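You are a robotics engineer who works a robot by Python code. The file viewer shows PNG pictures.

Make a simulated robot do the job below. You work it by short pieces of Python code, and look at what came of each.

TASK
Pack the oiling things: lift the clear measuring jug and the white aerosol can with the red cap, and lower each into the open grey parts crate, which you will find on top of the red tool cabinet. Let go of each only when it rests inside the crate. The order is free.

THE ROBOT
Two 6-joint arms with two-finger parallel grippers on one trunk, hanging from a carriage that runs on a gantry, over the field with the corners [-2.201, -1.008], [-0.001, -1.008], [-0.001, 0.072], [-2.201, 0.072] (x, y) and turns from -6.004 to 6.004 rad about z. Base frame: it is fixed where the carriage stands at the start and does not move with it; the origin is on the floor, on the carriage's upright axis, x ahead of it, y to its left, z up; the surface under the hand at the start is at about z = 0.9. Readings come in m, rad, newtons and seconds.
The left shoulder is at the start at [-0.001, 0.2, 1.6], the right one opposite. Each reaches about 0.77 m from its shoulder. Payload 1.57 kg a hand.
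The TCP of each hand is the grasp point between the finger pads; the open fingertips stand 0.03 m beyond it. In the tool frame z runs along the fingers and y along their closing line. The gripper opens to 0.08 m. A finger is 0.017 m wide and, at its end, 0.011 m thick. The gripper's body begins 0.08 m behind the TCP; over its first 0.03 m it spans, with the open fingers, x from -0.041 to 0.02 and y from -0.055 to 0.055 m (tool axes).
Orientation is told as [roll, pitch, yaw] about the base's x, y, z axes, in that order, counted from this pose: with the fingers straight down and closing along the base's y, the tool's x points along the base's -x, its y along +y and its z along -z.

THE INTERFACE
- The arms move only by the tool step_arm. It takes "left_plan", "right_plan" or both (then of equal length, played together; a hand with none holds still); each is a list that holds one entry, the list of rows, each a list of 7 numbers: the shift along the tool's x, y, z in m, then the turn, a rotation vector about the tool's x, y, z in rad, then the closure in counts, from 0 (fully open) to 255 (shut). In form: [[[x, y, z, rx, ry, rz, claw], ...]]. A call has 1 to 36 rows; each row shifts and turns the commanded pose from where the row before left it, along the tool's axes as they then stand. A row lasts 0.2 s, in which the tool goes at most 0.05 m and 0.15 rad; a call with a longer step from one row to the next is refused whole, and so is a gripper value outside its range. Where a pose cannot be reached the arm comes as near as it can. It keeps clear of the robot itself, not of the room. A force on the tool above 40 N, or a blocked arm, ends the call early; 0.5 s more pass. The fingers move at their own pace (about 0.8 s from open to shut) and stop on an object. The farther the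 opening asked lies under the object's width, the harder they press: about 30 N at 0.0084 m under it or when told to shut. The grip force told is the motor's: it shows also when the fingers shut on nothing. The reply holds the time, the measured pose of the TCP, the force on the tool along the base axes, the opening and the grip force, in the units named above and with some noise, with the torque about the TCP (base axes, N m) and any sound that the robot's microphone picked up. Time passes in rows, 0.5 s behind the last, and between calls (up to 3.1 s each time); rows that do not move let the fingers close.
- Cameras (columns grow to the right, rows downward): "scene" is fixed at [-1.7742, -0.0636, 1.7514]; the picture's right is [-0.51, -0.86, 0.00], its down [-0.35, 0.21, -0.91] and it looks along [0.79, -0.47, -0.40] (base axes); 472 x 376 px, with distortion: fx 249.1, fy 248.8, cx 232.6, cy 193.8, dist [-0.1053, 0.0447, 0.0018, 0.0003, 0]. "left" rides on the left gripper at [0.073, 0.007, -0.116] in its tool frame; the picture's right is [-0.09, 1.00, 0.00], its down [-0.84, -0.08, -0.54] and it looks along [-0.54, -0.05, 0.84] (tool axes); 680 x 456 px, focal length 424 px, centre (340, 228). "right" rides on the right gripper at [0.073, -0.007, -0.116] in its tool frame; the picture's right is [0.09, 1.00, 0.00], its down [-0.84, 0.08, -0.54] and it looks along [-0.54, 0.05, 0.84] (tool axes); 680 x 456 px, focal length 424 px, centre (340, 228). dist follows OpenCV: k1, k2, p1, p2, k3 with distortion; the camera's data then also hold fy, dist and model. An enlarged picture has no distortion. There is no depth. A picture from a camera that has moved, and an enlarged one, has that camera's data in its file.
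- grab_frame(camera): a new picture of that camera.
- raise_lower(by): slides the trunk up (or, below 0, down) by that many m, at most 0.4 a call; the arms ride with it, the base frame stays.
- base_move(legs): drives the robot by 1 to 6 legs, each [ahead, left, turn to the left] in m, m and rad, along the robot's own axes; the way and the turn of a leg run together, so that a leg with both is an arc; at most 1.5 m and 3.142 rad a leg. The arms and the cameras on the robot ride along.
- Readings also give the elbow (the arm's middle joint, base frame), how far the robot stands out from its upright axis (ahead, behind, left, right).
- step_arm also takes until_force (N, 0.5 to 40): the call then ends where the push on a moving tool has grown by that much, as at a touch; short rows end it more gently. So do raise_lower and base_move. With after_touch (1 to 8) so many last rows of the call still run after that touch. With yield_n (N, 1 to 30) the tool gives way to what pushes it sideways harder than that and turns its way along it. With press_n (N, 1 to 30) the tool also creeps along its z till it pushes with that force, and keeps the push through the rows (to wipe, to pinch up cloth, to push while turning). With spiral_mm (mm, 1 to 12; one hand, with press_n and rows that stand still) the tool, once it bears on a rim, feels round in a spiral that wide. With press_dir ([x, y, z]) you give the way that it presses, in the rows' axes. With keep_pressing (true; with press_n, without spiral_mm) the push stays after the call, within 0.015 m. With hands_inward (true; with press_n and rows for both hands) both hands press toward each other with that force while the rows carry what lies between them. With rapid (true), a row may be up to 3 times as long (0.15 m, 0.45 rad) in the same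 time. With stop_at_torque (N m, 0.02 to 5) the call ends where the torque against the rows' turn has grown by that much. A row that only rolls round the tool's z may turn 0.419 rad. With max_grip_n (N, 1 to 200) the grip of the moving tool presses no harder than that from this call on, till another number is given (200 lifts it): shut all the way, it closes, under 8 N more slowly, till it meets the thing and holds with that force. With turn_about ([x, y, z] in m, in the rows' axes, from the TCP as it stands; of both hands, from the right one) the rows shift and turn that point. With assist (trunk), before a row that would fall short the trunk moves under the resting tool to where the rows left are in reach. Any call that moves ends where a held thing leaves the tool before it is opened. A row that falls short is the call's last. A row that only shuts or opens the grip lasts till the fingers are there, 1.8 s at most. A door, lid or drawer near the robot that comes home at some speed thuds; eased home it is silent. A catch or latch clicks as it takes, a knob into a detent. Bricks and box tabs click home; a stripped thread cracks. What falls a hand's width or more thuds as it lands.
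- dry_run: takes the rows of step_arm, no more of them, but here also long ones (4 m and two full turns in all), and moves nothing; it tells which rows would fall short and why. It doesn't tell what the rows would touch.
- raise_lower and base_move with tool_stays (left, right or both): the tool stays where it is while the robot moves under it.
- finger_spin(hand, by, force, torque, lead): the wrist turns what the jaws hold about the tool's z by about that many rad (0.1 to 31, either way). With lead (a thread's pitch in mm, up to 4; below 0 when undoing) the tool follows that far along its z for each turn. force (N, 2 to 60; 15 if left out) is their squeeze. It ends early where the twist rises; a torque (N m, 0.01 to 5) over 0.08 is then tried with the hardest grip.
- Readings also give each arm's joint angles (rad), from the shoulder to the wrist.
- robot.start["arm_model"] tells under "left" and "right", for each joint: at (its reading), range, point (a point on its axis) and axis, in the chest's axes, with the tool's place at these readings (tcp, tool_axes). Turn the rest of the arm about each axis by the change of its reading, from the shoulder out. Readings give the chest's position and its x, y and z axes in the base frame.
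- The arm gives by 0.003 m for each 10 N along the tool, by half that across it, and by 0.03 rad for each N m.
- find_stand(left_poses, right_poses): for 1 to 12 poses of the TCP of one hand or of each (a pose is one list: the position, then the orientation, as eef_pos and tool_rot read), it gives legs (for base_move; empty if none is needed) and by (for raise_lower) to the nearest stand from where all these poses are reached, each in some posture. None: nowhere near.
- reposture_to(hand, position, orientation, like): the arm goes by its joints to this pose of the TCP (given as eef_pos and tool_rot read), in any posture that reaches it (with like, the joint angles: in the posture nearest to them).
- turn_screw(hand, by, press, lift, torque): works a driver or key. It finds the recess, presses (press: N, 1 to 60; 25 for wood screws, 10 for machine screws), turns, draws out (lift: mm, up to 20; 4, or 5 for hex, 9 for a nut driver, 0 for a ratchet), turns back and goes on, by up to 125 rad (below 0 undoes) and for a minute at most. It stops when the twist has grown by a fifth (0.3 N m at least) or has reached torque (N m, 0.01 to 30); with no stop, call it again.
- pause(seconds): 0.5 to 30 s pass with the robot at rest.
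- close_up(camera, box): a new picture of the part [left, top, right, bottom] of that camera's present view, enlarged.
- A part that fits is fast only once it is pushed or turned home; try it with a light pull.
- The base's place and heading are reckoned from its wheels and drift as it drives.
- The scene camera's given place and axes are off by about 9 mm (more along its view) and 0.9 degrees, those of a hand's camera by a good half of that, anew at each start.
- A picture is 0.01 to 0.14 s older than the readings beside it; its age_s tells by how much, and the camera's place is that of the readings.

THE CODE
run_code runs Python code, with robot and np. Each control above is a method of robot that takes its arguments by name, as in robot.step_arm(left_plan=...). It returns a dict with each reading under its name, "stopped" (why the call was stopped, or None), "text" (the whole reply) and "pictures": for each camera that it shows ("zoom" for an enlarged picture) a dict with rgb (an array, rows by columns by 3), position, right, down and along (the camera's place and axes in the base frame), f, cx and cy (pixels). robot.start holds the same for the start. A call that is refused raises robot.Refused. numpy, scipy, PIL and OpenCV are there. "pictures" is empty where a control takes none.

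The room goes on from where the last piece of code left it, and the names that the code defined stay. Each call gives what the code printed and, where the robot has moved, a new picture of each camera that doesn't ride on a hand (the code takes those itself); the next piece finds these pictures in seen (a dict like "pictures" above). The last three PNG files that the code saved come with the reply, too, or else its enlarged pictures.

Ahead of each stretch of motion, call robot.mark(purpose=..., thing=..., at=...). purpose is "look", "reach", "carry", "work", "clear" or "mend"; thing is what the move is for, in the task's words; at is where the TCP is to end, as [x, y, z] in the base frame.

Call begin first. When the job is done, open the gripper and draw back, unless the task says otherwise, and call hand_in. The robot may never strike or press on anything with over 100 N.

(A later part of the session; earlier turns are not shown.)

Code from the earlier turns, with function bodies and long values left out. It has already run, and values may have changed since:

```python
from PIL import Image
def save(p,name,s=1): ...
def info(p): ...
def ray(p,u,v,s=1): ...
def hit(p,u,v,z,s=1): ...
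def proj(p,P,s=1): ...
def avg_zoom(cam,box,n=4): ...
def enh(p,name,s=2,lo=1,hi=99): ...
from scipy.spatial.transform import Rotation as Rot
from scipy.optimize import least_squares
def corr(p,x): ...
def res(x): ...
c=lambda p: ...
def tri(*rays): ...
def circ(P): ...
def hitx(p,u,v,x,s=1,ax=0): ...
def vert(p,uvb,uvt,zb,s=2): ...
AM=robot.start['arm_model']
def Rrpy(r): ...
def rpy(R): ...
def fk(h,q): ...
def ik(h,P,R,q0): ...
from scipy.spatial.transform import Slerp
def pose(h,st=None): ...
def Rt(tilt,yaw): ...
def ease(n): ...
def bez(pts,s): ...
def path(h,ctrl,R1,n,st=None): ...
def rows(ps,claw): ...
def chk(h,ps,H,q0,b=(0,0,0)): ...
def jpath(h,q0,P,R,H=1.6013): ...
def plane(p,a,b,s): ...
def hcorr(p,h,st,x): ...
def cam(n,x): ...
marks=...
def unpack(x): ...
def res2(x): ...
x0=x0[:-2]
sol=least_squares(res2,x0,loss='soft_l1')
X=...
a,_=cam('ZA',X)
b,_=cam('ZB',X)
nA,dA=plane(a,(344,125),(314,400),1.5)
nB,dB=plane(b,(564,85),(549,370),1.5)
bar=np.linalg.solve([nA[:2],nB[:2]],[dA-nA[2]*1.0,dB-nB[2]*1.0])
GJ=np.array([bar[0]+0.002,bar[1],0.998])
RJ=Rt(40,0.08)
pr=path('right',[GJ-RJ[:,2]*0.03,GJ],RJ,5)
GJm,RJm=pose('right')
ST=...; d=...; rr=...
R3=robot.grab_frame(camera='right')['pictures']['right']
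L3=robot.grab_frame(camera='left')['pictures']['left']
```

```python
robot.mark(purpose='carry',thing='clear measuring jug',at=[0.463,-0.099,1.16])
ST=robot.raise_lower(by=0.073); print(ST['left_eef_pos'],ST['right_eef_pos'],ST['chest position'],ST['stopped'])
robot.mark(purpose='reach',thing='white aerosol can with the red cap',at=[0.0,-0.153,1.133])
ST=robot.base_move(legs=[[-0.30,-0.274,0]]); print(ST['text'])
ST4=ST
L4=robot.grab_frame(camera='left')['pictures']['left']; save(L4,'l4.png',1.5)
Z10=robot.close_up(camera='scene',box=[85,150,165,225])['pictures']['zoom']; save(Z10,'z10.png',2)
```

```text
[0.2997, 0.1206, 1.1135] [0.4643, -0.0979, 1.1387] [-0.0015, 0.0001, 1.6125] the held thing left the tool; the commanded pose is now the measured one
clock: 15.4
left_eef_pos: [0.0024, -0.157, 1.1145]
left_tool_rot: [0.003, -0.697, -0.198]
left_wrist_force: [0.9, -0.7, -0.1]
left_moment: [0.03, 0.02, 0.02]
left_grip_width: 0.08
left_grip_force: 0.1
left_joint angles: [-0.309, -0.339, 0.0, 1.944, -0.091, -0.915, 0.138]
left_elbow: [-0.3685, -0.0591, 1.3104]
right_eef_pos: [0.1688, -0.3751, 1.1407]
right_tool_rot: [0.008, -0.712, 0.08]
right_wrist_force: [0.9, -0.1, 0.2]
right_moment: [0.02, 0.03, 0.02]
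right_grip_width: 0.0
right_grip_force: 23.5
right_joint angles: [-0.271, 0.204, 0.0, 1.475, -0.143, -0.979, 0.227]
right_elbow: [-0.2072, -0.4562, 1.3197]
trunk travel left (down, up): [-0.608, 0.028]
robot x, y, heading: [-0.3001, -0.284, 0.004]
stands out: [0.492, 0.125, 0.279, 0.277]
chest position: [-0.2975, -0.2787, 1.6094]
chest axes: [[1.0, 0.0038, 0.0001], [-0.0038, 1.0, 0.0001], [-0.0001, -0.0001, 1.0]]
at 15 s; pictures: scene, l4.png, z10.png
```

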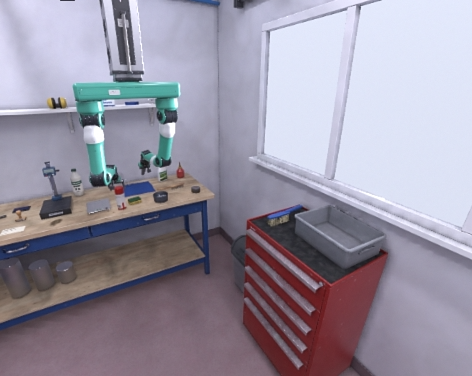

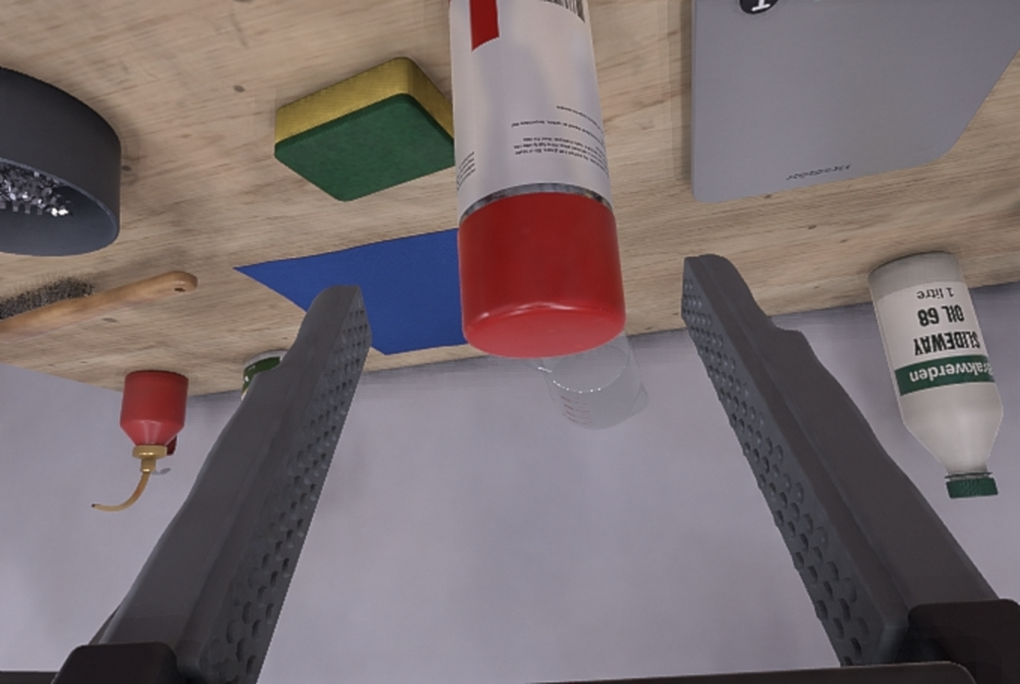

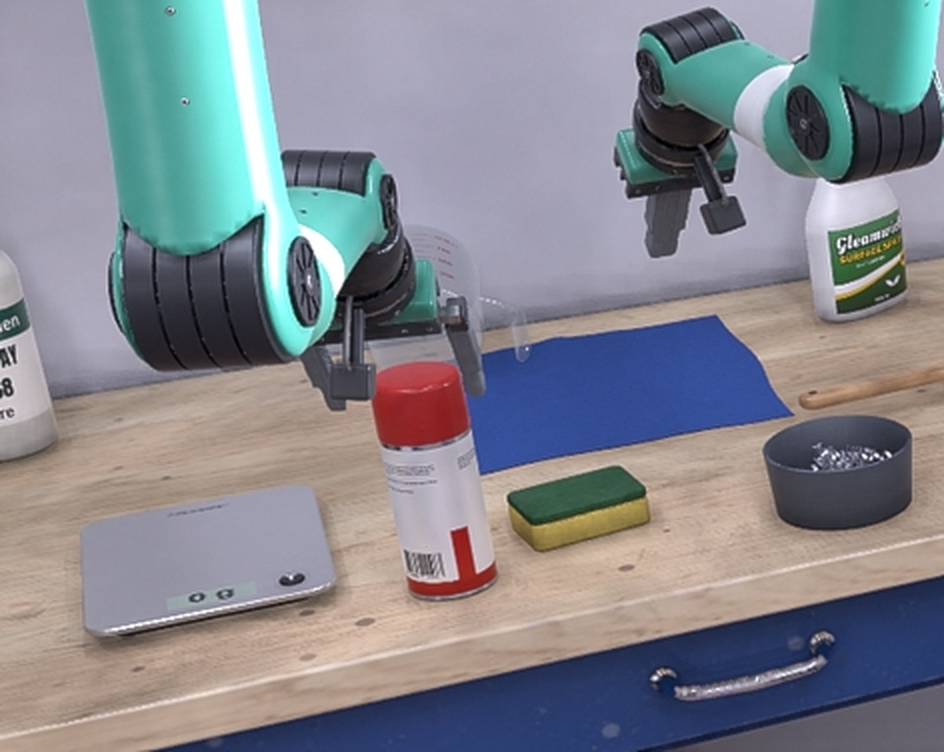

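```python
ZC=avg_zoom('left',[330,190,460,300],3); enh(ZC,'zc.png',1.5,10,99.8)
R4=robot.grab_frame(camera='right')['pictures']['right']; save(R4,'r4.png',1.5)
ZD=avg_zoom('scene',[106,168,138,196],3); enh(ZD,'zd.png',2,10,99.5)
```

```text
at 15 s; pictures: zc.png, r4.png, zd.png
```

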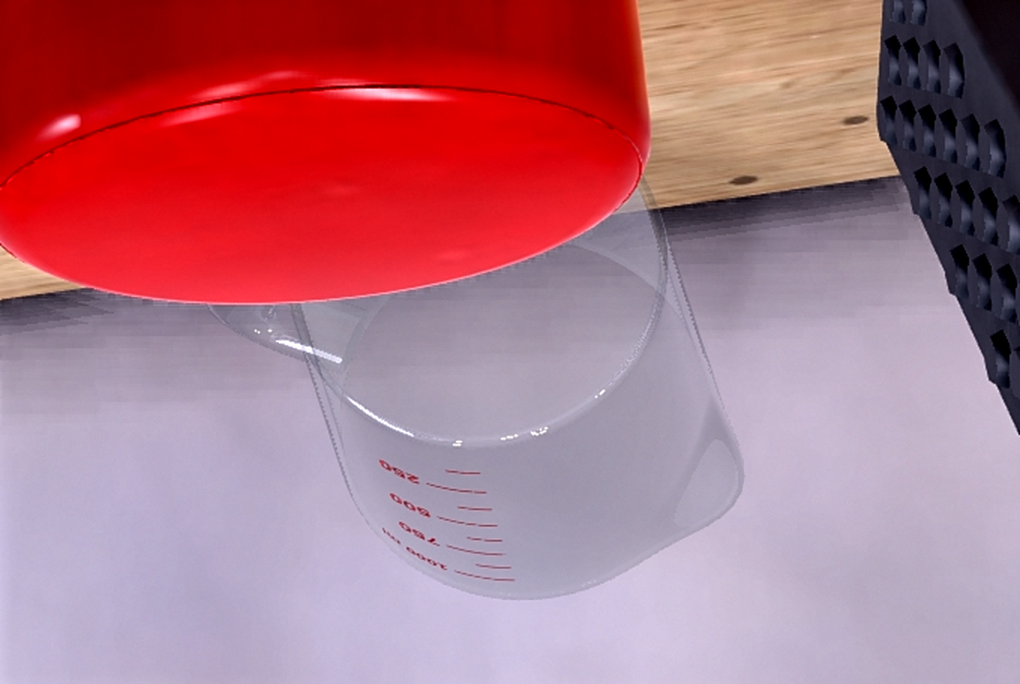

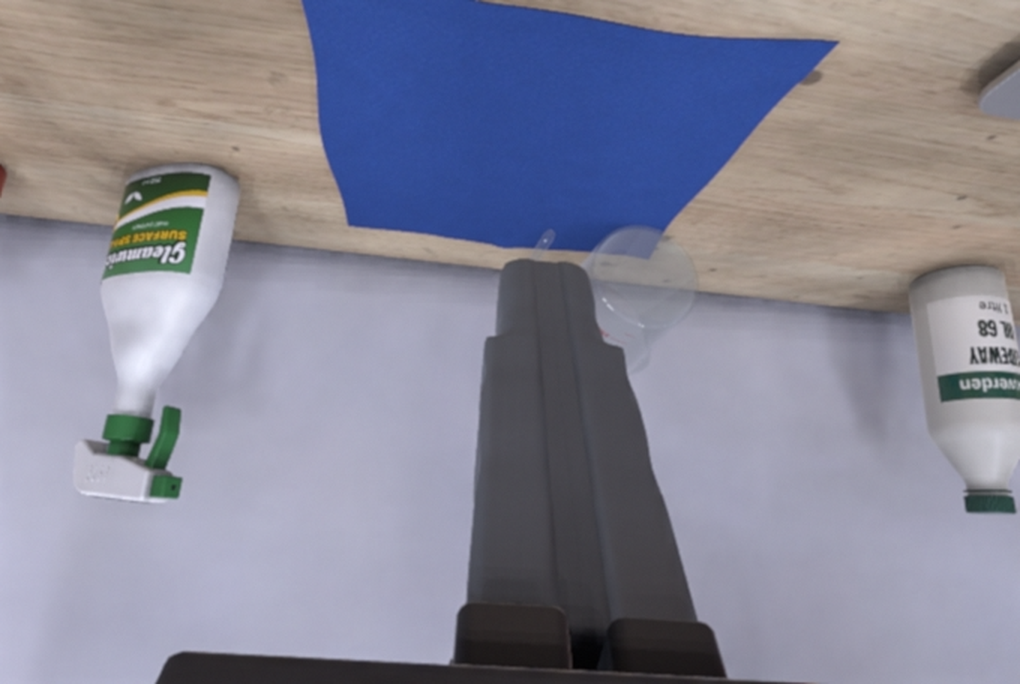

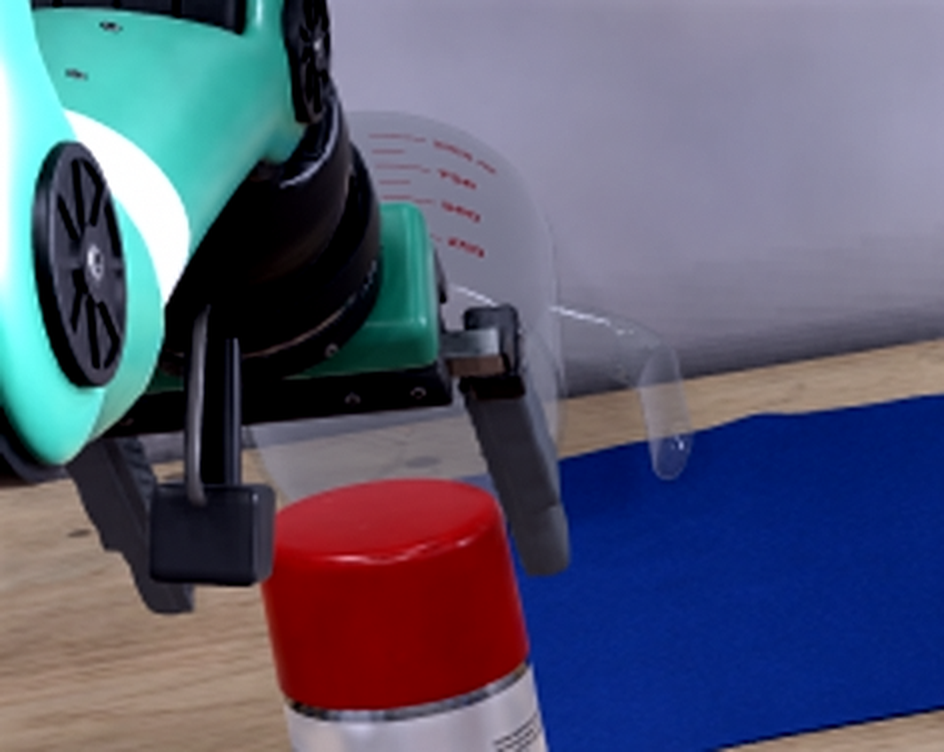

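```python
ZE=avg_zoom('right',[335,135,485,260],4); enh(ZE,'ze.png',1.5,15,99.5); print(info(ZE))
print(robot.pause.__doc__ if hasattr(robot.pause,'__doc__') else '')
```

```text
{'position': array([ 0.0384, -0.3912,  1.1805]), 'right': array([-0.1547,  0.9864, -0.0544]), 'down': array([0.2721, 0.0955, 0.9575]), 'along': array([ 0.9497,  0.1333, -0.2832]), 'f': 1547.2, 'cx': 84.6, 'cy': 339.3, 'age_s': 0.123}
None
at 15 s; pictures: ze.png
```

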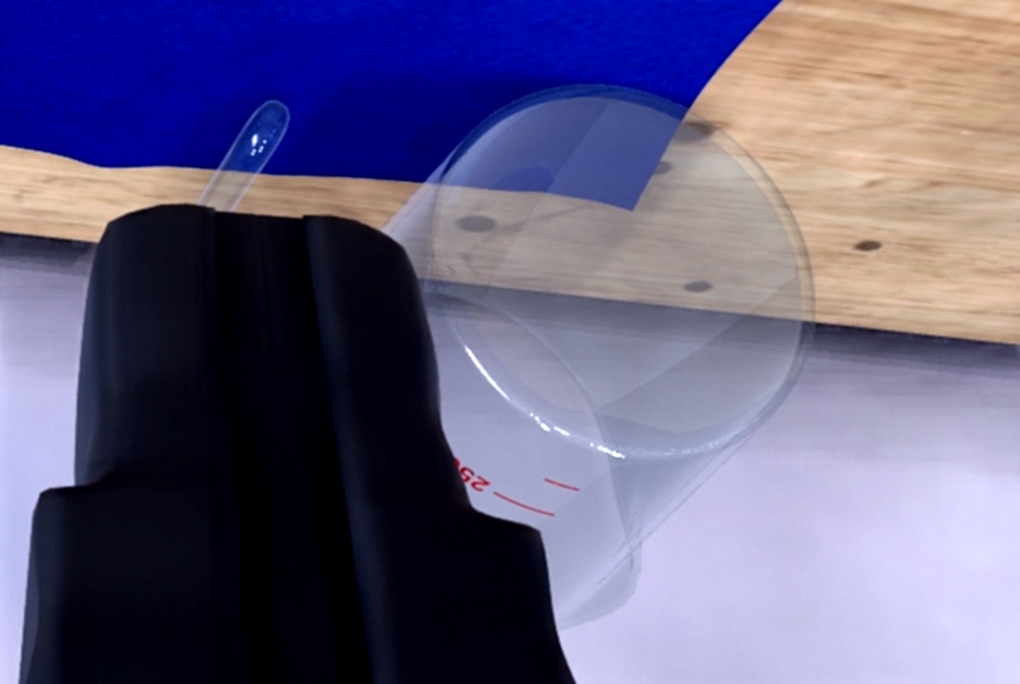

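```python
zt=X[18]; MK=dict(zip(marks.keys(),X[26:].reshape(-1,2)))
eE=hcorr(ZE,'right',ST4,X[6:12]); eC=hcorr(ZC,'left',ST4,X[0:6]); eD=corr(ZD,X[12:18]); eL4=hcorr(L4,'left',ST4,X[0:6])
for k,uv in {'A':(698,287),'B':(476,223),'C':(695,130),'D':(660,167),'cl':(633,210)}.items(): print(k,MK[k],hit(eE,*uv,zt,1.5))
print('E,F',MK['E'],MK['F'],hit(eC,856,120,zt,1.5),hit(eC,743,180,zt,1.5),hit(eE,868,245,zt,1.5),hit(eL4,781,227,zt,1.5))
print('wall',hit(eE,900,332,zt,1.5),hit(eE,50,237,zt,1.5),hit(eC,800,190,zt,1.5))
print('handle tip',tri(ray(eE,275,108,1.5),ray(eD,668,468,2)))
print('spout',tri(ray(eE,630,598,1.5),ray(eC,738,495,1.5)))
print('250 tick',tri(ray(eE,495,492,1.5),ray(eC,427,484,1.5),ray(eD,440,239,2)))
print('1000 tick',tri(ray(eC,455,572,1.5),ray(eD,424,140,2)))
print('can top',[circ([hit(eC,*uv,z,1.5) for uv in [(0,190),(150,115),(350,86),(540,103),(640,160),(560,245),(400,291),(230,303),(80,289)]]) for z in (1.07,1.074,1.078)])
```

```text
A [ 0.6224 -0.1084] [ 0.6627 -0.144   0.9021]
B [ 0.6381 -0.2219] [ 0.6357 -0.2218  0.9021]
C [ 0.566  -0.1851] [ 0.5633 -0.1847  0.9021]
D [ 0.5887 -0.1851] [ 0.5866 -0.1853  0.9021]
cl [ 0.6116 -0.1844] [ 0.6149 -0.1823  0.9021]
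E,F [0.4368 0.0131] [0.4796 0.0482] [ 0.6307 -0.1079  0.9021] [ 0.6741 -0.1429  0.9021] [ 0.6196 -0.1101  0.9021] [ 0.428  -0.014   0.9021]
wall [ 0.6794 -0.0709  0.9021] [ 0.6805 -0.3403  0.9021] [ 0.6929 -0.1263  0.9021]
handle tip (array([ 0.5681, -0.2953,  0.9078]), [0.0002, 0.0002])
spout (array([ 0.6856, -0.1573,  0.9966]), [0.0013, 0.0013])
250 tick (array([ 0.5683, -0.2353,  1.0053]), [0.0008, 0.0028, 0.0021])
1000 tick (array([ 0.6327, -0.2398,  1.0204]), [0.002, 0.002])
can top [(array([ 0.1234, -0.1755]), np.float64(0.03391579175753488), np.float64(0.0006704477329630298)), (array([ 0.1111, -0.1731]), np.float64(0.03223689073268789), np.float64(0.000637259199608875)), (array([ 0.0987, -0.1708]), np.float64(0.030557989707842386), np.float64(0.0006040706662547186))]
at 15 s; pictures: none, as the robot has not moved
```

```python
from PIL import ImageDraw
def jugpts(C,R,rb=0.05,rt=0.059,h=0.142,hr=0.096):
    th=np.linspace(0,2*np.pi,361)
    base=C+(R@np.c_[rb*np.cos(th),rb*np.sin(th),0*th+0.003].T).T
    top=C+(R@np.c_[rt*np.cos(th),rt*np.sin(th),0*th+h].T).T
    hd=C+(R@np.array([[hr-0.002,0,0.03],[hr-0.001,0,0.06],[hr,0,0.10],[hr-0.003,0,0.118],[hr-0.015,0,0.131],[rt-0.002,0,0.131]]).T).T
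    return base,top,hd
def projs(p,Ps,s): return np.array([proj(p,P,s) for P in Ps])
def dcurve(c,uv):
    a=c[:-1];b=c[1:];t=np.clip(((uv-a)*(b-a)).sum(1)/((b-a)**2).sum(1),0,1);return np.linalg.norm(a+(b-a)*t[:,None]-uv,axis=1).min()
Rj0=np.array([[0,0,1],[-0.9,0.436,0],[-0.436,-0.9,0]]); Rj0=Rot.from_matrix(Rj0).as_matrix(); print(np.linalg.det(Rj0))
obs_base={'E':[(600,85),(700,112),(780,195),(815,300),(790,385),(730,440),(620,457),(540,424),(468,350),(428,245),(450,160),(520,102)],'C':[(660,230),(665,290),(600,396),(540,432),(460,443),(380,425),(340,390),(305,335)]}
obs_top={'C':[(360,515),(420,575),(520,599),(590,586)],'D':[(390,110),(450,122),(510,168),(548,235)]}
cams={'E':(eE,1.5),'C':(eC,1.5),'D':(eD,2)}
def jm(x): return x[:3],Rot.from_rotvec(x[3:6]).as_matrix()@Rj0
def res3(x):
    C,R=jm(x); b,t,hd=jugpts(C,R,rb=x[6],rt=x[7]); r=[]
    for cur,ob in((b,obs_base),(t,obs_top)):
        for k,us in ob.items():
            p,s=cams[k]; cc=projs(p,cur[::4],s); dist=np.linalg.norm(C-p['position'])
            r+=[dcurve(cc,np.array(uv))/(p['f']*s)*dist/(0.001 if k=='E' else 0.002) for uv in us]
    for k,uv in(('E',(275,108)),('D',(668,468))):
        p,s=cams[k]; r+=list((proj(p,hd[0],s)-uv)/(p['f']*s)*np.linalg.norm(C-p['position'])/0.002)
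    p,s=cams['E']; r.append(dcurve(projs(p,hd,s),np.array([218,208]))/(p['f']*s)*0.65/0.001)
    r+=[(x[6]-0.05)/0.002,(x[7]-0.059)/0.002,(min(b[:,2].min(),t[:,2].min())-zt)/0.003]
    return np.array(r)
s3=least_squares(res3,[0.54,-0.2,0.955,0,0,0,0.05,0.059]); CJ,RJg=jm(s3.x); print(s3.x,np.round(s3.fun,1)); print(RJg)
b_,t_,hd_=jugpts(CJ,RJg,*s3.x[6:8]); print(hd_,b_[:,2].min(),t_[:,2].min(),t_[:,0].max())
def overlay(fn,p,s,curves,out):
    im=Image.open(fn).convert('RGB'); d=ImageDraw.Draw(im)
    for cu in curves: d.line([tuple(q) for q in projs(p,cu,s)],fill=(0,255,0),width=1)
    im.save(out)
overlay('ze.png',eE,1.5,[b_,t_,hd_],'oe.png');overlay('zc.png',eC,1.5,[b_,t_,hd_],'oc.png');overlay('zd.png',eD,2,[b_,t_,hd_],'od.png')
```

```text
0.9999999999999993
[ 0.5367 -0.2123  0.9534  0.0704 -0.071  -0.0442  0.0499  0.0605] [ 0.4  1.1  0.4  0.3  1.1  0.8  0.2  0.2  1.   0.3  0.1  0.5  0.2  0.9
  1.1  1.3  1.   1.1  0.1  0.6  0.2  0.8  0.6  0.4  0.7  0.   0.5  0.
  0.2 -0.2  0.1 -0.1  0.3 -0.   0.8  0.3]
[[-0.0058  0.0833  0.9965]
 [-0.8669  0.4963 -0.0466]
 [-0.4985 -0.8641  0.0693]]
[[ 0.566  -0.2952  0.9086]
 [ 0.5959 -0.2975  0.9102]
 [ 0.6358 -0.3002  0.9125]
 [ 0.6537 -0.2985  0.9152]
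 [ 0.6668 -0.2887  0.9221]
 [ 0.6669 -0.2692  0.9333]] 0.9038177907174926 0.9028690879208132 0.6832510599513169
at 15 s; pictures: oe.png, oc.png, od.png
```

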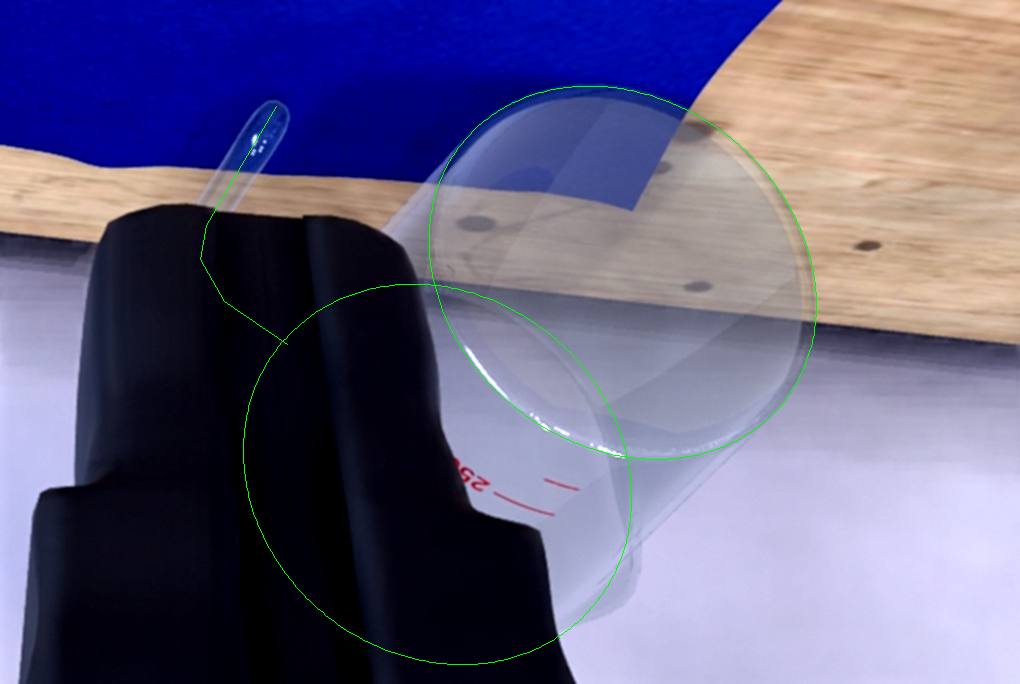

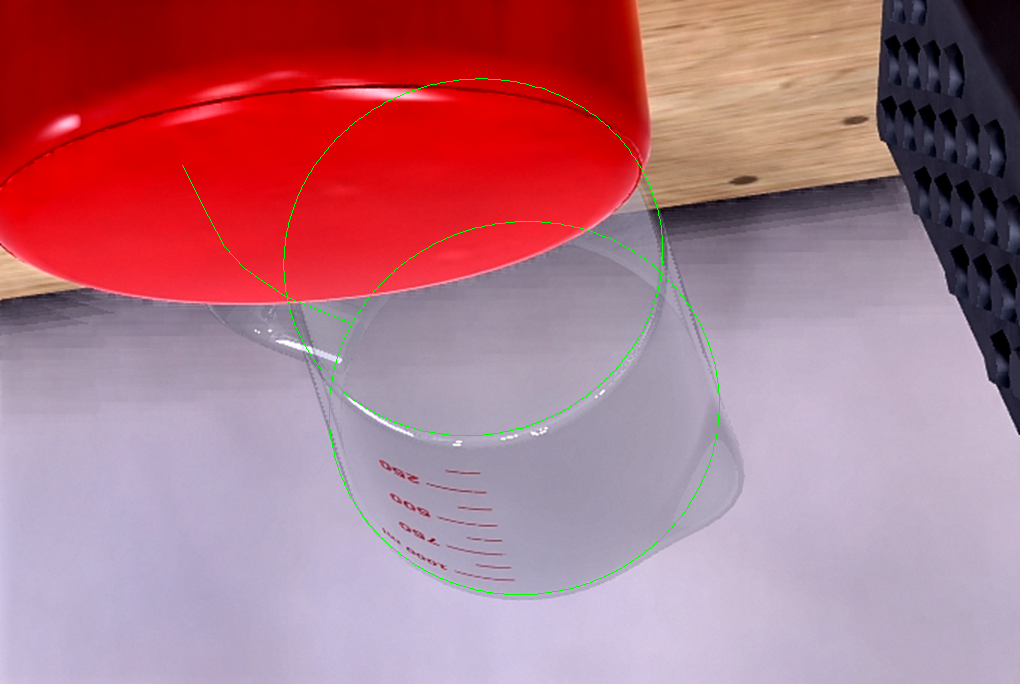

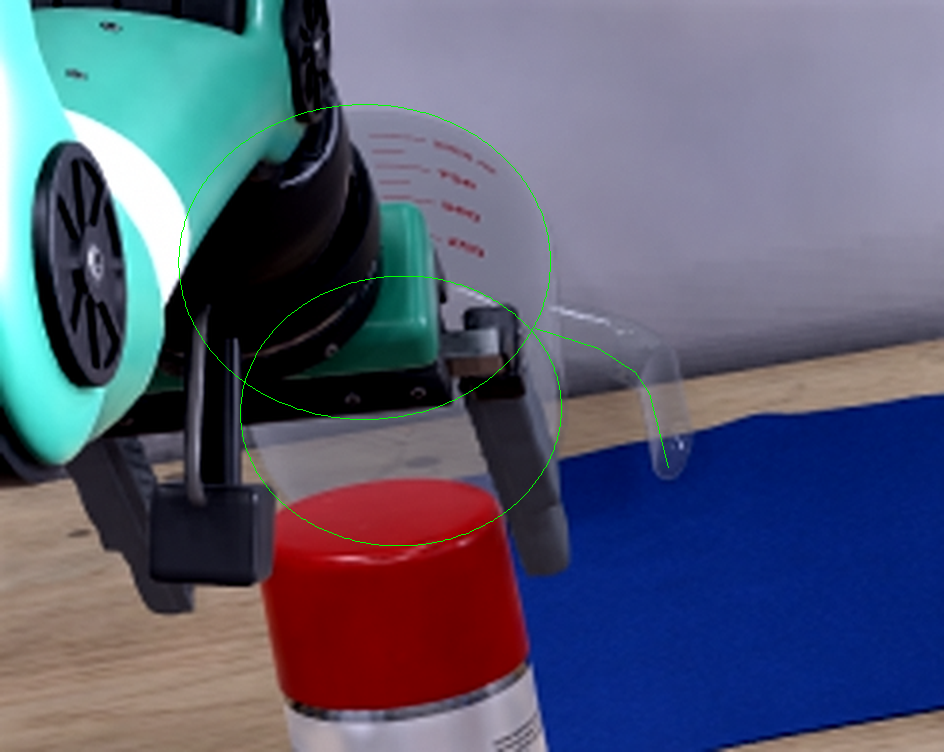

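```python
IDX=[0,1,3,4,5,6]
def q7(x): q=np.zeros(7);q[IDX]=x;return q
def Rz(a): return Rot.from_euler('z',a).as_matrix()
def Rx(a): return Rot.from_euler('x',a).as_matrix()
def fkw(h,q,b,H):
    p,R,pts=fk(h,q); Rb=Rz(b[2]); o=np.array([b[0],b[1],H])
    return Rb@p+o,Rb@R,[Rb@x+o for x in pts]
def ikw(h,P,R,b,H,q0):
    Rb=Rz(b[2]); return ik(h,Rb.T@(np.array(P)-[b[0],b[1],H]),Rb.T@R,q0)
def spheres(h,q,b,H,op=0.04):
    P,R,pts=fkw(h,q,b,H); S=[]
    for s in np.linspace(0.3,1,5): S.append((pts[1]+(pts[3]-pts[1])*s,0.055))
    for s in np.linspace(0.2,1,5): S.append((pts[3]+(pts[5]-pts[3])*s,0.047))
    for z in(-0.18,-0.14): S.append((P+R@[0,0,z],0.045))
    for y in(-0.03,0.03): S.append((P+R@[-0.01,y,-0.1],0.033))
    S.append((P+R@[0.083,0,-0.125],0.028))
    for y in(-1,1):
        for z in(-0.06,-0.03,0,0.022): S.append((P+R@[0,y*(op/2+0.006),z],0.009))
    return np.array([s[0] for s in S]),np.array([s[1] for s in S])
CYL={'can':(0.105,-0.173,0.034,1.076),'oil':(0.614,0.132,0.05,1.13),'gcol':(0.44,0.285,0.1,1.26),'gbase':(0.3,0.29,0.15,0.965),'spray':(0.59,-0.625,0.065,1.17),'bowl':(0.1,-0.46,0.065,0.955),'sponge':(0.19,-0.275,0.055,0.935),'scale':(0.24,-0.005,0.12,0.918)}
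def clear(C,r,skip=()):
    out={}
    for k,(x,y,rad,top) in CYL.items():
        if k in skip: continue
        dh=np.hypot(C[:,0]-x,C[:,1]-y)-rad; dv=C[:,2]-top
        d=np.where((dh>0)&(dv>0),np.hypot(dh,dv),np.maximum(dh,dv))-r; out[k]=d.min()
    out['wall']=(0.685-C[:,0]-r).min(); out['bench']=(C[:,2]-r-0.904).min(); return out
def mutual(A,B): return (np.linalg.norm(A[0][:,None]-B[0][None],axis=2)-A[1][:,None]-B[1][None]).min()
# grasp 1 on the handle's bar
RG1=Rx(np.radians(5))@Rt(35,-0.05); TIP1=np.array([0.598,-0.301,0.911]); PG1=TIP1-RG1[:,2]*0.03
# jug in the right tool (handle plane along the closing line): jug x = -tool y
ax=np.array([0,0,1.])*np.sin(np.radians(35))+np.array([-1,0,0.])*np.cos(np.radians(35))
RJT=np.c_[[0,-1,0],np.cross(ax,[0,-1,0]),ax]; CJT=np.array([0,0,0.025])-RJT@[0.096,0,0.06]
def rimgrasp(phi,side,beta=38,depth=0.018):
    er=np.array([np.cos(phi),np.sin(phi),0]); ez=np.array([0,0,1.]); y=side*er; f=np.cross(y,ez); b=np.radians(beta)
    z=-np.cos(b)*ez+np.sin(b)*f; R=np.c_[np.cross(y,z),y,z]
    R=Rot.from_rotvec(np.cross(ez,er)*0.065).as_matrix()@R
    return er*0.054+ez*(0.142-depth),R
LO={h:np.array(AM[h]['range'])[IDX,0] for h in AM};HI={h:np.array(AM[h]['range'])[IDX,1] for h in AM}
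for h in AM: LO[h][2]=0.45
def solve_ho(b,side,phi0,H0=1.5):
    qg,e=ikw('right',PG1,RG1,b,H0,[0.3,0.5,0,0.8,0,-0.7,0])
    def f(x):
        qr,ql,H,phi=q7(x[:6]),q7(x[6:12]),x[12],x[13]
        Pr,Rr,_=fkw('right',qr,b,H);Pl,Rl,_=fkw('left',ql,b,H)
        Rj=Rr@RJT;Cj=Pr+Rr@CJT; p,R=rimgrasp(phi,side)
        r=list((Cj+Rj@p-Pl)*300)+list(Rot.from_matrix(Rj@R@Rl.T).as_rotvec()*60)
        r+=list((x[:6]-qg[IDX])*[.5,.5,.4,.3,.3,.3])+list((x[6:12]-[-0.3,0.3,1.2,0,-0.7,0])*[.4,.4,.4,.5,.4,.4])+[(H-H0)*3]
        for h,xx in(('right',x[:6]),('left',x[6:12])): r+=list(np.maximum(0,LO[h]+0.2-xx)*10)+list(np.maximum(0,xx-HI[h]+0.2)*10)
        A=spheres('right',qr,b,H,0.012);B=spheres('left',ql,b,H,0.05)
        for S in(A,B): r+=[max(0,0.045-v)*100 for v in clear(*S).values()]
        r.append(max(0,0.04-mutual(A,B))*100)
        m=Cj+Rj@[0,0,0.07]; r+=list((m-[0.47,-0.22,1.03])*[6,4,6])
        ph=abs((phi+np.pi)%(2*np.pi)-np.pi); r+=[max(0,0.9-ph)*10,max(0,ph-2.35)*10]
        return np.array(r)
    s=least_squares(f,np.r_[qg[0],0.1,1.2,0,0.3,0,-0.8,0.3,1.2,0,-0.6,0,H0,phi0],max_nfev=60)
    x=s.x;Pr,Rr,_=fkw('right',q7(x[:6]),b,x[12]);Pl,Rl,_=fkw('left',q7(x[6:12]),b,x[12])
    print(b,side,'cost',round(s.cost,2),'qg',qg.round(2),round(e,4),'\n  qr',x[:6].round(2),'ql',x[6:12].round(2),'H',x[12].round(3),'phi',np.degrees(x[13]).round(),'\n  Pr',Pr.round(3),'Pl',Pl.round(3),'axis',(Rr@RJT)[:,2].round(2),'base',(Pr+Rr@CJT).round(3),'zR',Rr[:,2].round(2),'zL',Rl[:,2].round(2))
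    return s
import time;t0=time.time()
SOL={}
for side in(1,-1):
    for phi0 in(2.0,-2.0):
        SOL[side,phi0]=solve_ho((-0.005,-0.12,0.44),side,phi0); print(time.time()-t0)
```

```text
(-0.005, -0.12, 0.44) 1 cost 0.38 qg [ 0.47  0.49  0.    0.64  0.12 -0.53 -0.04] 0.0 
  qr [ 0.69  0.03  0.79 -0.67  1.35 -0.62] ql [-0.6   0.64  0.73  0.6  -0.76  0.8 ] H 1.496 phi 225.0 
  Pr [ 0.45  -0.256  1.104] Pl [ 0.452 -0.117  1.034] axis [0.   0.84 0.55] base [ 0.485 -0.244  1.002] zR [0.81 0.41 0.42] zL [ 0.52 -0.48 -0.7 ]
1.087528944015503
(-0.005, -0.12, 0.44) 1 cost 0.38 qg [ 0.47  0.49  0.    0.64  0.12 -0.53 -0.04] 0.0 
  qr [ 0.71  0.06  0.73 -0.67  1.39 -0.62] ql [-0.61  0.62  0.77  0.56 -0.76  0.85] H 1.495 phi -135.0 
  Pr [ 0.451 -0.259  1.103] Pl [ 0.453 -0.118  1.035] axis [-0.02  0.83  0.56] base [ 0.487 -0.245  1.002] zR [0.8  0.42 0.43] zL [ 0.54 -0.46 -0.7 ]
2.2410049438476562
(-0.005, -0.12, 0.44) -1 cost 0.37 qg [ 0.47  0.49  0.    0.64  0.12 -0.53 -0.04] 0.0 
  qr [ 0.86  0.34  0.65 -1.18  1.48  0.27] ql [-0.73  0.45  1.31  0.55 -0.76 -0.03] H 1.454 phi -51.0 
  Pr [ 0.506 -0.266  1.084] Pl [ 0.447 -0.187  1.112] axis [-0.13  0.62  0.78] base [ 0.483 -0.223  0.987] zR [0.63 0.72 0.27] zL [ 0.69 -0.58 -0.44]
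3.5504274368286133
(-0.005, -0.12, 0.44) -1 cost 0.37 qg [ 0.47  0.49  0.    0.64  0.12 -0.53 -0.04] 0.0 
  qr [ 0.86  0.34  0.65 -1.18  1.48  0.27] ql [-0.73  0.45  1.31  0.55 -0.76 -0.03] H 1.454 phi -51.0 
  Pr [ 0.506 -0.266  1.084] Pl [ 0.447 -0.187  1.112] axis [-0.13  0.62  0.78] base [ 0.483 -0.223  0.987] zR [0.63 0.72 0.27] zL [ 0.69 -0.58 -0.44]
4.5484302043914795
at 15 s; pictures: none, as the robot has not moved
```

```python
def stand(st=None):
    st=st or ST; a=np.array(st['chest axes']); cp=st['chest position']; return (cp[0],cp[1],np.arctan2(a[0][1],a[0][0])),cp[2]
def jq(h,st=None): return np.array((st or ST)[h+'_joint angles'])
def remap(P,R,b1,H1,b0,H0):
    M=Rz(b0[2]-b1[2]); return M@(np.array(P)-[b1[0],b1[1],H1])+[b0[0],b0[1],H0],M@R
def sim(pl,pr,opl=0.08,opr=0.08,skip=(),verbose=True):
    b,H=stand(); ql,qr=jq('left'),jq('right'); n=len(pl or pr)
    for i in range(n):
        el=er=0
        if pl: ql,el=ikw('left',*pl[i],b,H,ql)
        if pr: qr,er=ikw('right',*pr[i],b,H,qr)
        A=spheres('left',ql,b,H,opl);B=spheres('right',qr,b,H,opr); ca=clear(*A,skip);cb=clear(*B,skip); ka=min(ca,key=ca.get);kb=min(cb,key=cb.get)
        if verbose: print(i,'L',ql[IDX].round(2),round(el,4),ka,round(ca[ka],3),'R',qr[IDX].round(2),round(er,4),kb,round(cb[kb],3),'mut',round(mutual(A,B),3))
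    return ql,qr
def leg(b0,b1):
    th=b1[2]-b0[2]; d=Rz(-b0[2]-th/2)[:2,:2]@(np.array(b1[:2])-b0[:2])/np.sinc(th/2/np.pi); return [float(d[0]),float(d[1]),float(th)]
def simdrive(ql,qr,b0,lg,H,skip=(),n=8):
    for s in np.linspace(0,1,n+1):
        th=lg[2]*s; d=Rz(b0[2]+th/2)[:2,:2]@np.array(lg[:2])*s*np.sinc(th/2/np.pi); b=(b0[0]+d[0],b0[1]+d[1],b0[2]+th)
        A=spheres('left',ql,b,H,0.06);B=spheres('right',qr,b,H,0.04); ca=clear(*A,skip);cb=clear(*B,skip); ka=min(ca,key=ca.get);kb=min(cb,key=cb.get)
        print(np.round(b,3),'L',fkw('left',ql,b,H)[0].round(3),ka,round(ca[ka],3),'R',fkw('right',qr,b,H)[0].round(3),kb,round(cb[kb],3))
B1=(-0.008,-0.12,0.44);H1=1.49
b0,H0=stand(); print(b0,H0)
PRE1=PG1-RG1[:,2]*0.10+[0,-0.008,0]
WL=np.array([0.40,-0.04,1.10]); RWL=Rt(52,-0.7)
Pr_,Rr_=remap(PRE1,RG1,B1,H1,b0,H0); Pl_,Rl_=remap(WL,RWL,B1,H1,b0,H0); print(Pr_,Pl_)
pr=path('right',[Pr_],Rr_,11); pl=path('left',[pose('left')[0]+[0.03,-0.02,0.07],Pl_],Rl_,11)
ql_,qr_=sim(pl,pr)
LG=leg(b0,B1); print(LG); simdrive(ql_,qr_,b0,LG,H0); simdrive(ql_,qr_,B1,[0,0,0],H1,n=1)
RRl=rows(pl,np.linspace(0,80,11)); RRr=rows(pr,np.linspace(240,140,11))
print(robot.dry_run(left_plan=RRl,right_plan=RRr)['text'])
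```

```text
(-0.2975, -0.2787, np.float64(0.003799981709491802)) 1.6094
[ 0.1021 -0.6796  1.1368] [ 0.1061 -0.3786  1.2194]
0 L [-0.31 -0.34  1.94 -0.09 -0.91  0.14] 0.0 can 0.059 R [-0.27  0.2   1.47 -0.14 -0.96  0.23] 0.002 can 0.137 mut 0.162
1 L [-0.29 -0.33  1.97 -0.04 -0.94  0.06] 0.0 can 0.056 R [-0.24  0.18  1.49 -0.14 -0.96  0.22] 0.0032 can 0.147 mut 0.164
2 L [-0.27 -0.31  2.    0.04 -0.96 -0.04] 0.0023 can 0.052 R [-0.19  0.15  1.52 -0.12 -0.96  0.21] 0.005 bowl 0.157 mut 0.165
3 L [-0.27 -0.29  2.01  0.11 -0.96 -0.14] 0.0077 can 0.053 R [-0.13  0.12  1.56 -0.1  -0.96  0.2 ] 0.007 bowl 0.155 mut 0.164
4 L [-0.29 -0.24  2.    0.18 -0.96 -0.24] 0.0128 can 0.064 R [-0.04  0.09  1.6  -0.07 -0.96  0.17] 0.0092 bowl 0.153 mut 0.16
5 L [-0.31 -0.18  1.96  0.26 -0.96 -0.33] 0.0171 can 0.076 R [ 0.06  0.06  1.62 -0.04 -0.96  0.14] 0.0114 bowl 0.155 mut 0.158
6 L [-0.34 -0.1   1.9   0.34 -0.96 -0.43] 0.0204 can 0.095 R [ 0.16  0.05  1.63 -0.   -0.96  0.1 ] 0.0137 bowl 0.154 mut 0.157
7 L [-0.37 -0.02  1.82  0.42 -0.96 -0.53] 0.0227 can 0.121 R [ 0.26  0.05  1.62  0.03 -0.96  0.06] 0.0158 bowl 0.156 mut 0.159
8 L [-0.39  0.07  1.73  0.49 -0.96 -0.63] 0.0242 can 0.125 R [ 0.35  0.06  1.61  0.06 -0.96  0.03] 0.0177 bowl 0.164 mut 0.161
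9 L [-0.41  0.14  1.63  0.56 -0.96 -0.71] 0.0249 can 0.122 R [ 0.43  0.08  1.58  0.08 -0.96  0.01] 0.0192 bowl 0.175 mut 0.165
10 L [-0.42  0.21  1.55  0.61 -0.96 -0.78] 0.0251 can 0.121 R [ 0.48  0.1   1.56  0.09 -0.96 -0.01] 0.0202 bowl 0.185 mut 0.168
11 L [-0.43  0.24  1.5   0.64 -0.96 -0.83] 0.0251 can 0.122 R [ 0.51  0.11  1.54  0.1  -0.96 -0.01] 0.0207 bowl 0.192 mut 0.17
[0.3198588001852399, 0.09182091281348714, 0.4362000182905082]
[-0.298 -0.279  0.004] L [ 0.107 -0.385  1.209] can 0.122 R [ 0.105 -0.68   1.126] bench 0.194
[-0.258 -0.266  0.058] L [ 0.152 -0.35   1.209] can 0.106 R [ 0.165 -0.645  1.126] bowl 0.191
[-0.219 -0.251  0.113] L [ 0.195 -0.313  1.209] can 0.104 R [ 0.224 -0.606  1.126] bowl 0.189
[-0.181 -0.234  0.167] L [ 0.236 -0.273  1.209] can 0.104 R [ 0.281 -0.565  1.126] bowl 0.186
[-0.144 -0.215  0.222] L [ 0.274 -0.231  1.209] can 0.115 R [ 0.335 -0.52   1.126] spray 0.185
[-0.108 -0.194  0.276] L [ 0.31  -0.188  1.209] can 0.14 R [ 0.387 -0.473  1.126] spray 0.157
[-0.073 -0.171  0.331] L [ 0.344 -0.142  1.209] can 0.173 R [ 0.436 -0.422  1.126] spray 0.154
[-0.04  -0.147  0.385] L [ 0.375 -0.094  1.209] gcol 0.194 R [ 0.483 -0.369  1.126] spray 0.175
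[-0.008 -0.12   0.44 ] L [ 0.404 -0.045  1.209] gcol 0.142 R [ 0.526 -0.314  1.126] wall 0.135
[-0.008 -0.12   0.44 ] L [ 0.404 -0.045  1.089] gbase 0.128 R [ 0.526 -0.314  1.007] bench 0.075
[-0.008 -0.12   0.44 ] L [ 0.404 -0.045  1.089] gbase 0.128 R [ 0.526 -0.314  1.007] bench 0.075
left hand would fall short: row 3, 4, 5, 6, 8 (row 3: joint 5 at its end (1 is at the shoulder); short by 0.027 m and 0.087 rad; the last pose is in reach with the trunk moved by -0.15 m; with assist the robot looks for a place from which the rows are in reach)
right hand would fall short: row 1, 2, 3, 4, 5, 6, 7, 8, 9, 10, 11 (row 1: joint 5 at its end (1 is at the shoulder); short by 0.013 m and 0.017 rad; no clear posture reaches the last pose from here; it does with the tool turned by [-0.192, 0.105, -0.157] rad about the base axes; with assist the robot looks for a place from which the rows are in reach)
at 15 s; pictures: scene
```

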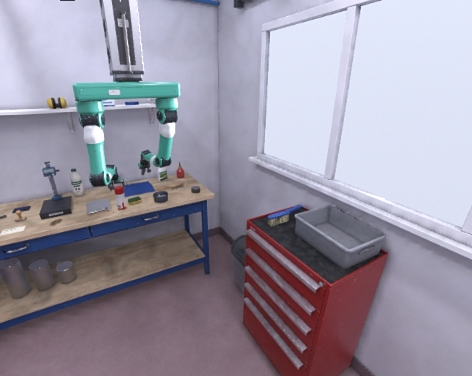

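```python
H1=1.495
PRE1=np.array([0.52,-0.315,1.005]); RPRE=Rx(np.radians(5))@Rt(46,-0.05)
WL=np.array([0.40,-0.04,1.07]); RWL=Rt(66,-0.7)
Pr_,Rr_=remap(PRE1,RPRE,B1,H1,b0,H0); Pl_,Rl_=remap(WL,RWL,B1,H1,b0,H0); print(Pr_,Pl_)
pr=path('right',[pose('right')[0]+[-0.01,-0.1,-0.02],Pr_],Rr_,11); pl=path('left',[pose('left')[0]+[0.03,-0.04,0.055],Pl_],Rl_,11)
ql_,qr_=sim(pl,pr)
simdrive(ql_,qr_,b0,LG,H0,n=4); simdrive(ql_,qr_,B1,[0,0,0],H1,n=1)
RRl=rows(pl,np.linspace(0,80,11)); RRr=rows(pr,np.linspace(240,140,11))
print(robot.dry_run(left_plan=RRl,right_plan=RRr)['text'])
for s in np.linspace(0,1,5):
    q,e=ikw('right',PRE1+(PG1-PRE1)*s,Slerp([0,1],Rot.from_matrix([RPRE,RG1]))(s).as_matrix(),B1,H1,qr_);print(q.round(2),round(e,4))
```

```text
[ 0.0987 -0.6785  1.1194] [ 0.1061 -0.3786  1.1844]
0 L [-0.31 -0.34  1.94 -0.09 -0.91  0.14] 0.0 can 0.059 R [-0.27  0.2   1.47 -0.14 -0.96  0.23] 0.002 can 0.137 mut 0.162
1 L [-0.3  -0.33  1.96 -0.04 -0.91  0.07] 0.0 can 0.054 R [-0.24  0.19  1.48 -0.14 -0.96  0.23] 0.0006 can 0.147 mut 0.162
2 L [-0.29 -0.32  1.97  0.03 -0.91 -0.02] 0.0 can 0.047 R [-0.2   0.16  1.5  -0.14 -0.95  0.22] 0.0 bowl 0.155 mut 0.16
3 L [-0.28 -0.29  1.97  0.13 -0.91 -0.13] 0.0 can 0.045 R [-0.14  0.13  1.52 -0.13 -0.93  0.21] 0.0 bowl 0.15 mut 0.157
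4 L [-0.28 -0.24  1.94  0.24 -0.9  -0.26] 0.0 can 0.053 R [-0.05  0.09  1.55 -0.11 -0.9   0.2 ] 0.0 bowl 0.148 mut 0.153
5 L [-0.29 -0.18  1.89  0.37 -0.88 -0.41] 0.0 can 0.064 R [ 0.04  0.06  1.56 -0.08 -0.87  0.17] 0.0 bowl 0.146 mut 0.151
6 L [-0.3  -0.11  1.8   0.51 -0.86 -0.57] 0.0 can 0.083 R [ 0.14  0.04  1.58 -0.05 -0.85  0.13] 0.0 bowl 0.145 mut 0.151
7 L [-0.31 -0.03  1.69  0.65 -0.85 -0.74] 0.0 can 0.108 R [ 0.25  0.03  1.58 -0.01 -0.82  0.09] 0.0 bowl 0.148 mut 0.154
8 L [-0.32  0.06  1.57  0.79 -0.84 -0.91] 0.0 can 0.093 R [ 0.34  0.02  1.57  0.03 -0.81  0.05] 0.0 bowl 0.157 mut 0.159
9 L [-0.33  0.13  1.45  0.91 -0.84 -1.06] 0.0 can 0.082 R [ 0.42  0.03  1.55  0.07 -0.79  0.01] 0.0 bowl 0.168 mut 0.164
10 L [-0.34  0.2   1.34  1.   -0.84 -1.18] 0.0 can 0.077 R [ 0.48  0.04  1.54  0.09 -0.78 -0.01] 0.0 bowl 0.179 mut 0.169
11 L [-0.35  0.24  1.27  1.06 -0.85 -1.26] 0.0 can 0.075 R [ 0.51  0.04  1.53  0.11 -0.78 -0.03] 0.0 bowl 0.187 mut 0.172
[-0.298 -0.279  0.004] L [ 0.106 -0.379  1.184] can 0.075 R [ 0.099 -0.679  1.119] bench 0.189
[-0.219 -0.251  0.113] L [ 0.193 -0.306  1.184] can 0.055 R [ 0.218 -0.605  1.119] bowl 0.166
[-0.144 -0.215  0.222] L [ 0.272 -0.225  1.184] can 0.079 R [ 0.329 -0.52   1.119] bowl 0.166
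[-0.073 -0.171  0.331] L [ 0.341 -0.136  1.184] can 0.155 R [ 0.43  -0.423  1.119] spray 0.156
[-0.008 -0.12   0.44 ] L [ 0.4   -0.04   1.184] gcol 0.128 R [ 0.52  -0.315  1.119] wall 0.139
[-0.008 -0.12   0.44 ] L [ 0.4  -0.04  1.07] gbase 0.089 R [ 0.52  -0.315  1.005] bench 0.074
[-0.008 -0.12   0.44 ] L [ 0.4  -0.04  1.07] gbase 0.089 R [ 0.52  -0.315  1.005] bench 0.074
every row is in reach
[ 0.51  0.04  0.    1.53  0.11 -0.78 -0.03] 0.0
[ 0.5   0.13  0.    1.38  0.1  -0.76 -0.02] 0.0
[ 0.49  0.22  0.    1.21  0.1  -0.73 -0.01] 0.0
[ 0.48  0.33  0.    0.99  0.1  -0.67 -0.02] 0.0
[ 0.47  0.49  0.    0.67  0.11 -0.56 -0.03] 0.0
at 15 s; pictures: scene
```

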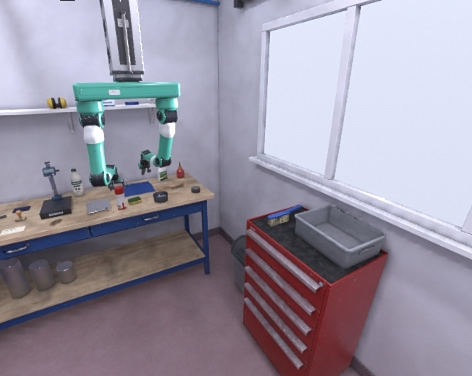

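```python
fl=lambda v:[float(x) for x in v]
def brief():
    print('stopped:',ST['stopped'],'| stand',np.round(stand()[0],4),stand()[1])
    for h in('left','right'): print(h,ST[h+'_eef_pos'],ST[h+'_tool_rot'],'w',ST[h+'_grip_width'],'gf',ST[h+'_grip_force'],'F',ST[h+'_wrist_force'],'M',ST[h+'_moment'],'q',ST[h+'_joint angles'])
    for l in ST['text'].split('\n'):
        if any(k in l for k in('sound','hear','short','thud','touch')): print(l)
robot.mark(purpose='mend',thing='clear measuring jug',at=fl(PRE1))
ST=robot.step_arm(left_plan=RRl,right_plan=RRr); brief()
if ST['stopped'] is None:
    ST=robot.base_move(legs=[LG]); brief()
R5=robot.grab_frame(camera='right')['pictures']['right']; save(R5,'r5.png',1.5); ST5=ST
L5=robot.grab_frame(camera='left')['pictures']['left']; save(L5,'l5.png',1.5)
```

```text
stopped: None | stand [-0.2979 -0.279   0.0038] 1.6094
left [0.1057, -0.3778, 1.1855] [0.002, -1.155, -1.137] w 0.06 gf 0.1 F [0.2, 0.4, 1.3] M [-0.05, 0.0, 0.06] q [-0.342, 0.241, 0.0, 1.272, 1.059, -0.848, -1.262]
right [0.097, -0.679, 1.1192] [0.125, -0.794, -0.573] w 0.0359 gf 0.0 F [-0.1, 0.2, 0.2] M [0.02, 0.02, -0.01] q [0.513, 0.042, 0.0, 1.534, 0.11, -0.782, -0.031]
stopped: None | stand [-0.0119 -0.1214  0.4302] 1.6086
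left [0.3987, -0.0449, 1.184] [0.001, -1.156, -0.71] w 0.055 gf 0.2 F [-1.1, 0.7, 0.0] M [0.03, 0.0, -0.04] q [-0.342, 0.241, 0.0, 1.272, 1.061, -0.85, -1.262]
right [0.5152, -0.3215, 1.1185] [0.125, -0.793, -0.147] w 0.0359 gf 0.1 F [0.2, -0.3, 0.3] M [-0.03, 0.03, 0.03] q [0.511, 0.042, 0.0, 1.534, 0.108, -0.782, -0.03]
at 21 s; pictures: scene, r5.png, l5.png
```

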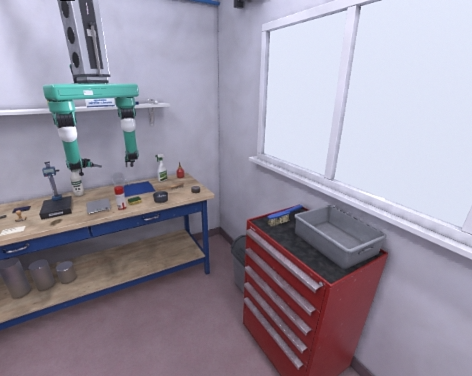

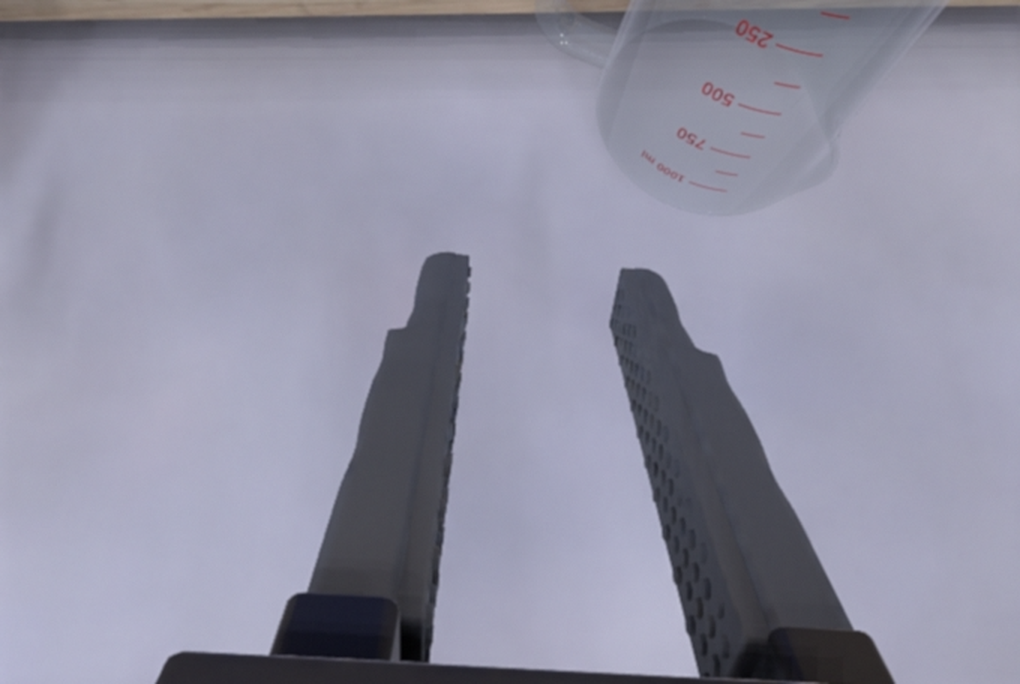

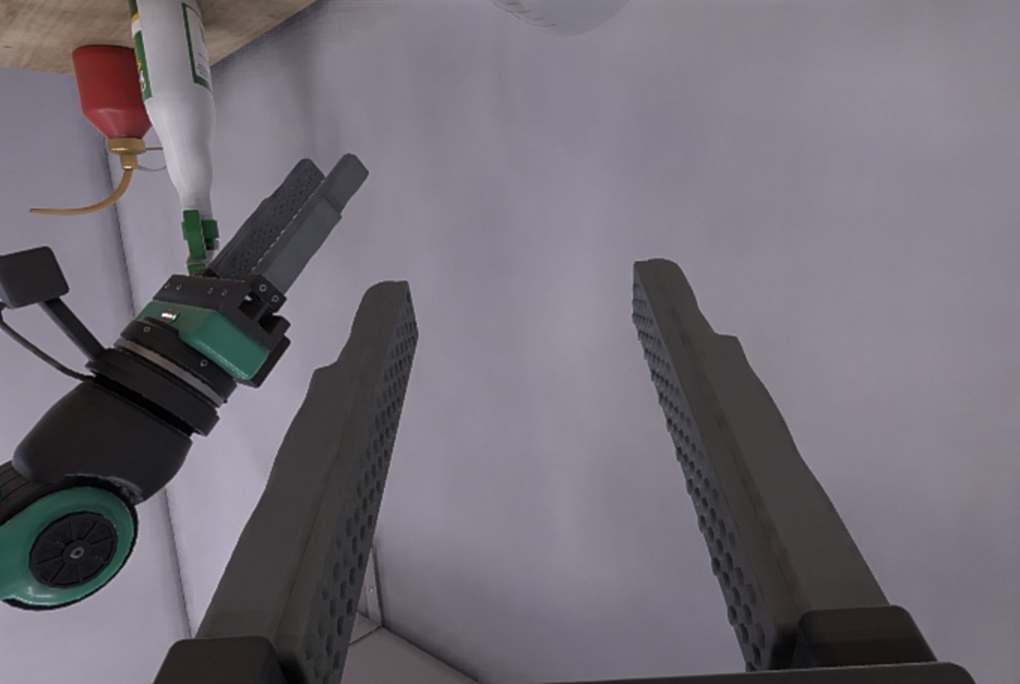

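```python
robot.mark(purpose='mend',thing='clear measuring jug',at=[0.515,-0.321,1.003])
ST=robot.raise_lower(by=-0.116); brief(); ST6=ST
R6=avg_zoom('right',[200,0,600,268],3); enh(R6,'r6.png',1.5,10,99.5)
L6=avg_zoom('left',[170,0,500,220],3); enh(L6,'l6.png',1.5,5,99.5)
Z11=avg_zoom('scene',[112,168,146,198],3); enh(Z11,'z11.png',2,5,99.5)
```

```text
stopped: None | stand [-0.01   -0.1202  0.4305] 1.4942
left [0.3985, -0.0434, 1.0689] [0.003, -1.156, -0.71] w 0.055 gf 0.1 F [-0.1, 0.1, -0.1] M [0.02, 0.02, -0.03] q [-0.342, 0.241, 0.0, 1.267, 1.063, -0.846, -1.265]
right [0.5161, -0.322, 1.004] [0.124, -0.796, -0.148] w 0.0359 gf 0.0 F [-0.5, 0.3, 0.5] M [0.01, 0.01, -0.04] q [0.511, 0.044, 0.0, 1.531, 0.11, -0.778, -0.031]
at 23 s; pictures: scene, r6.png, l6.png, z11.png
```

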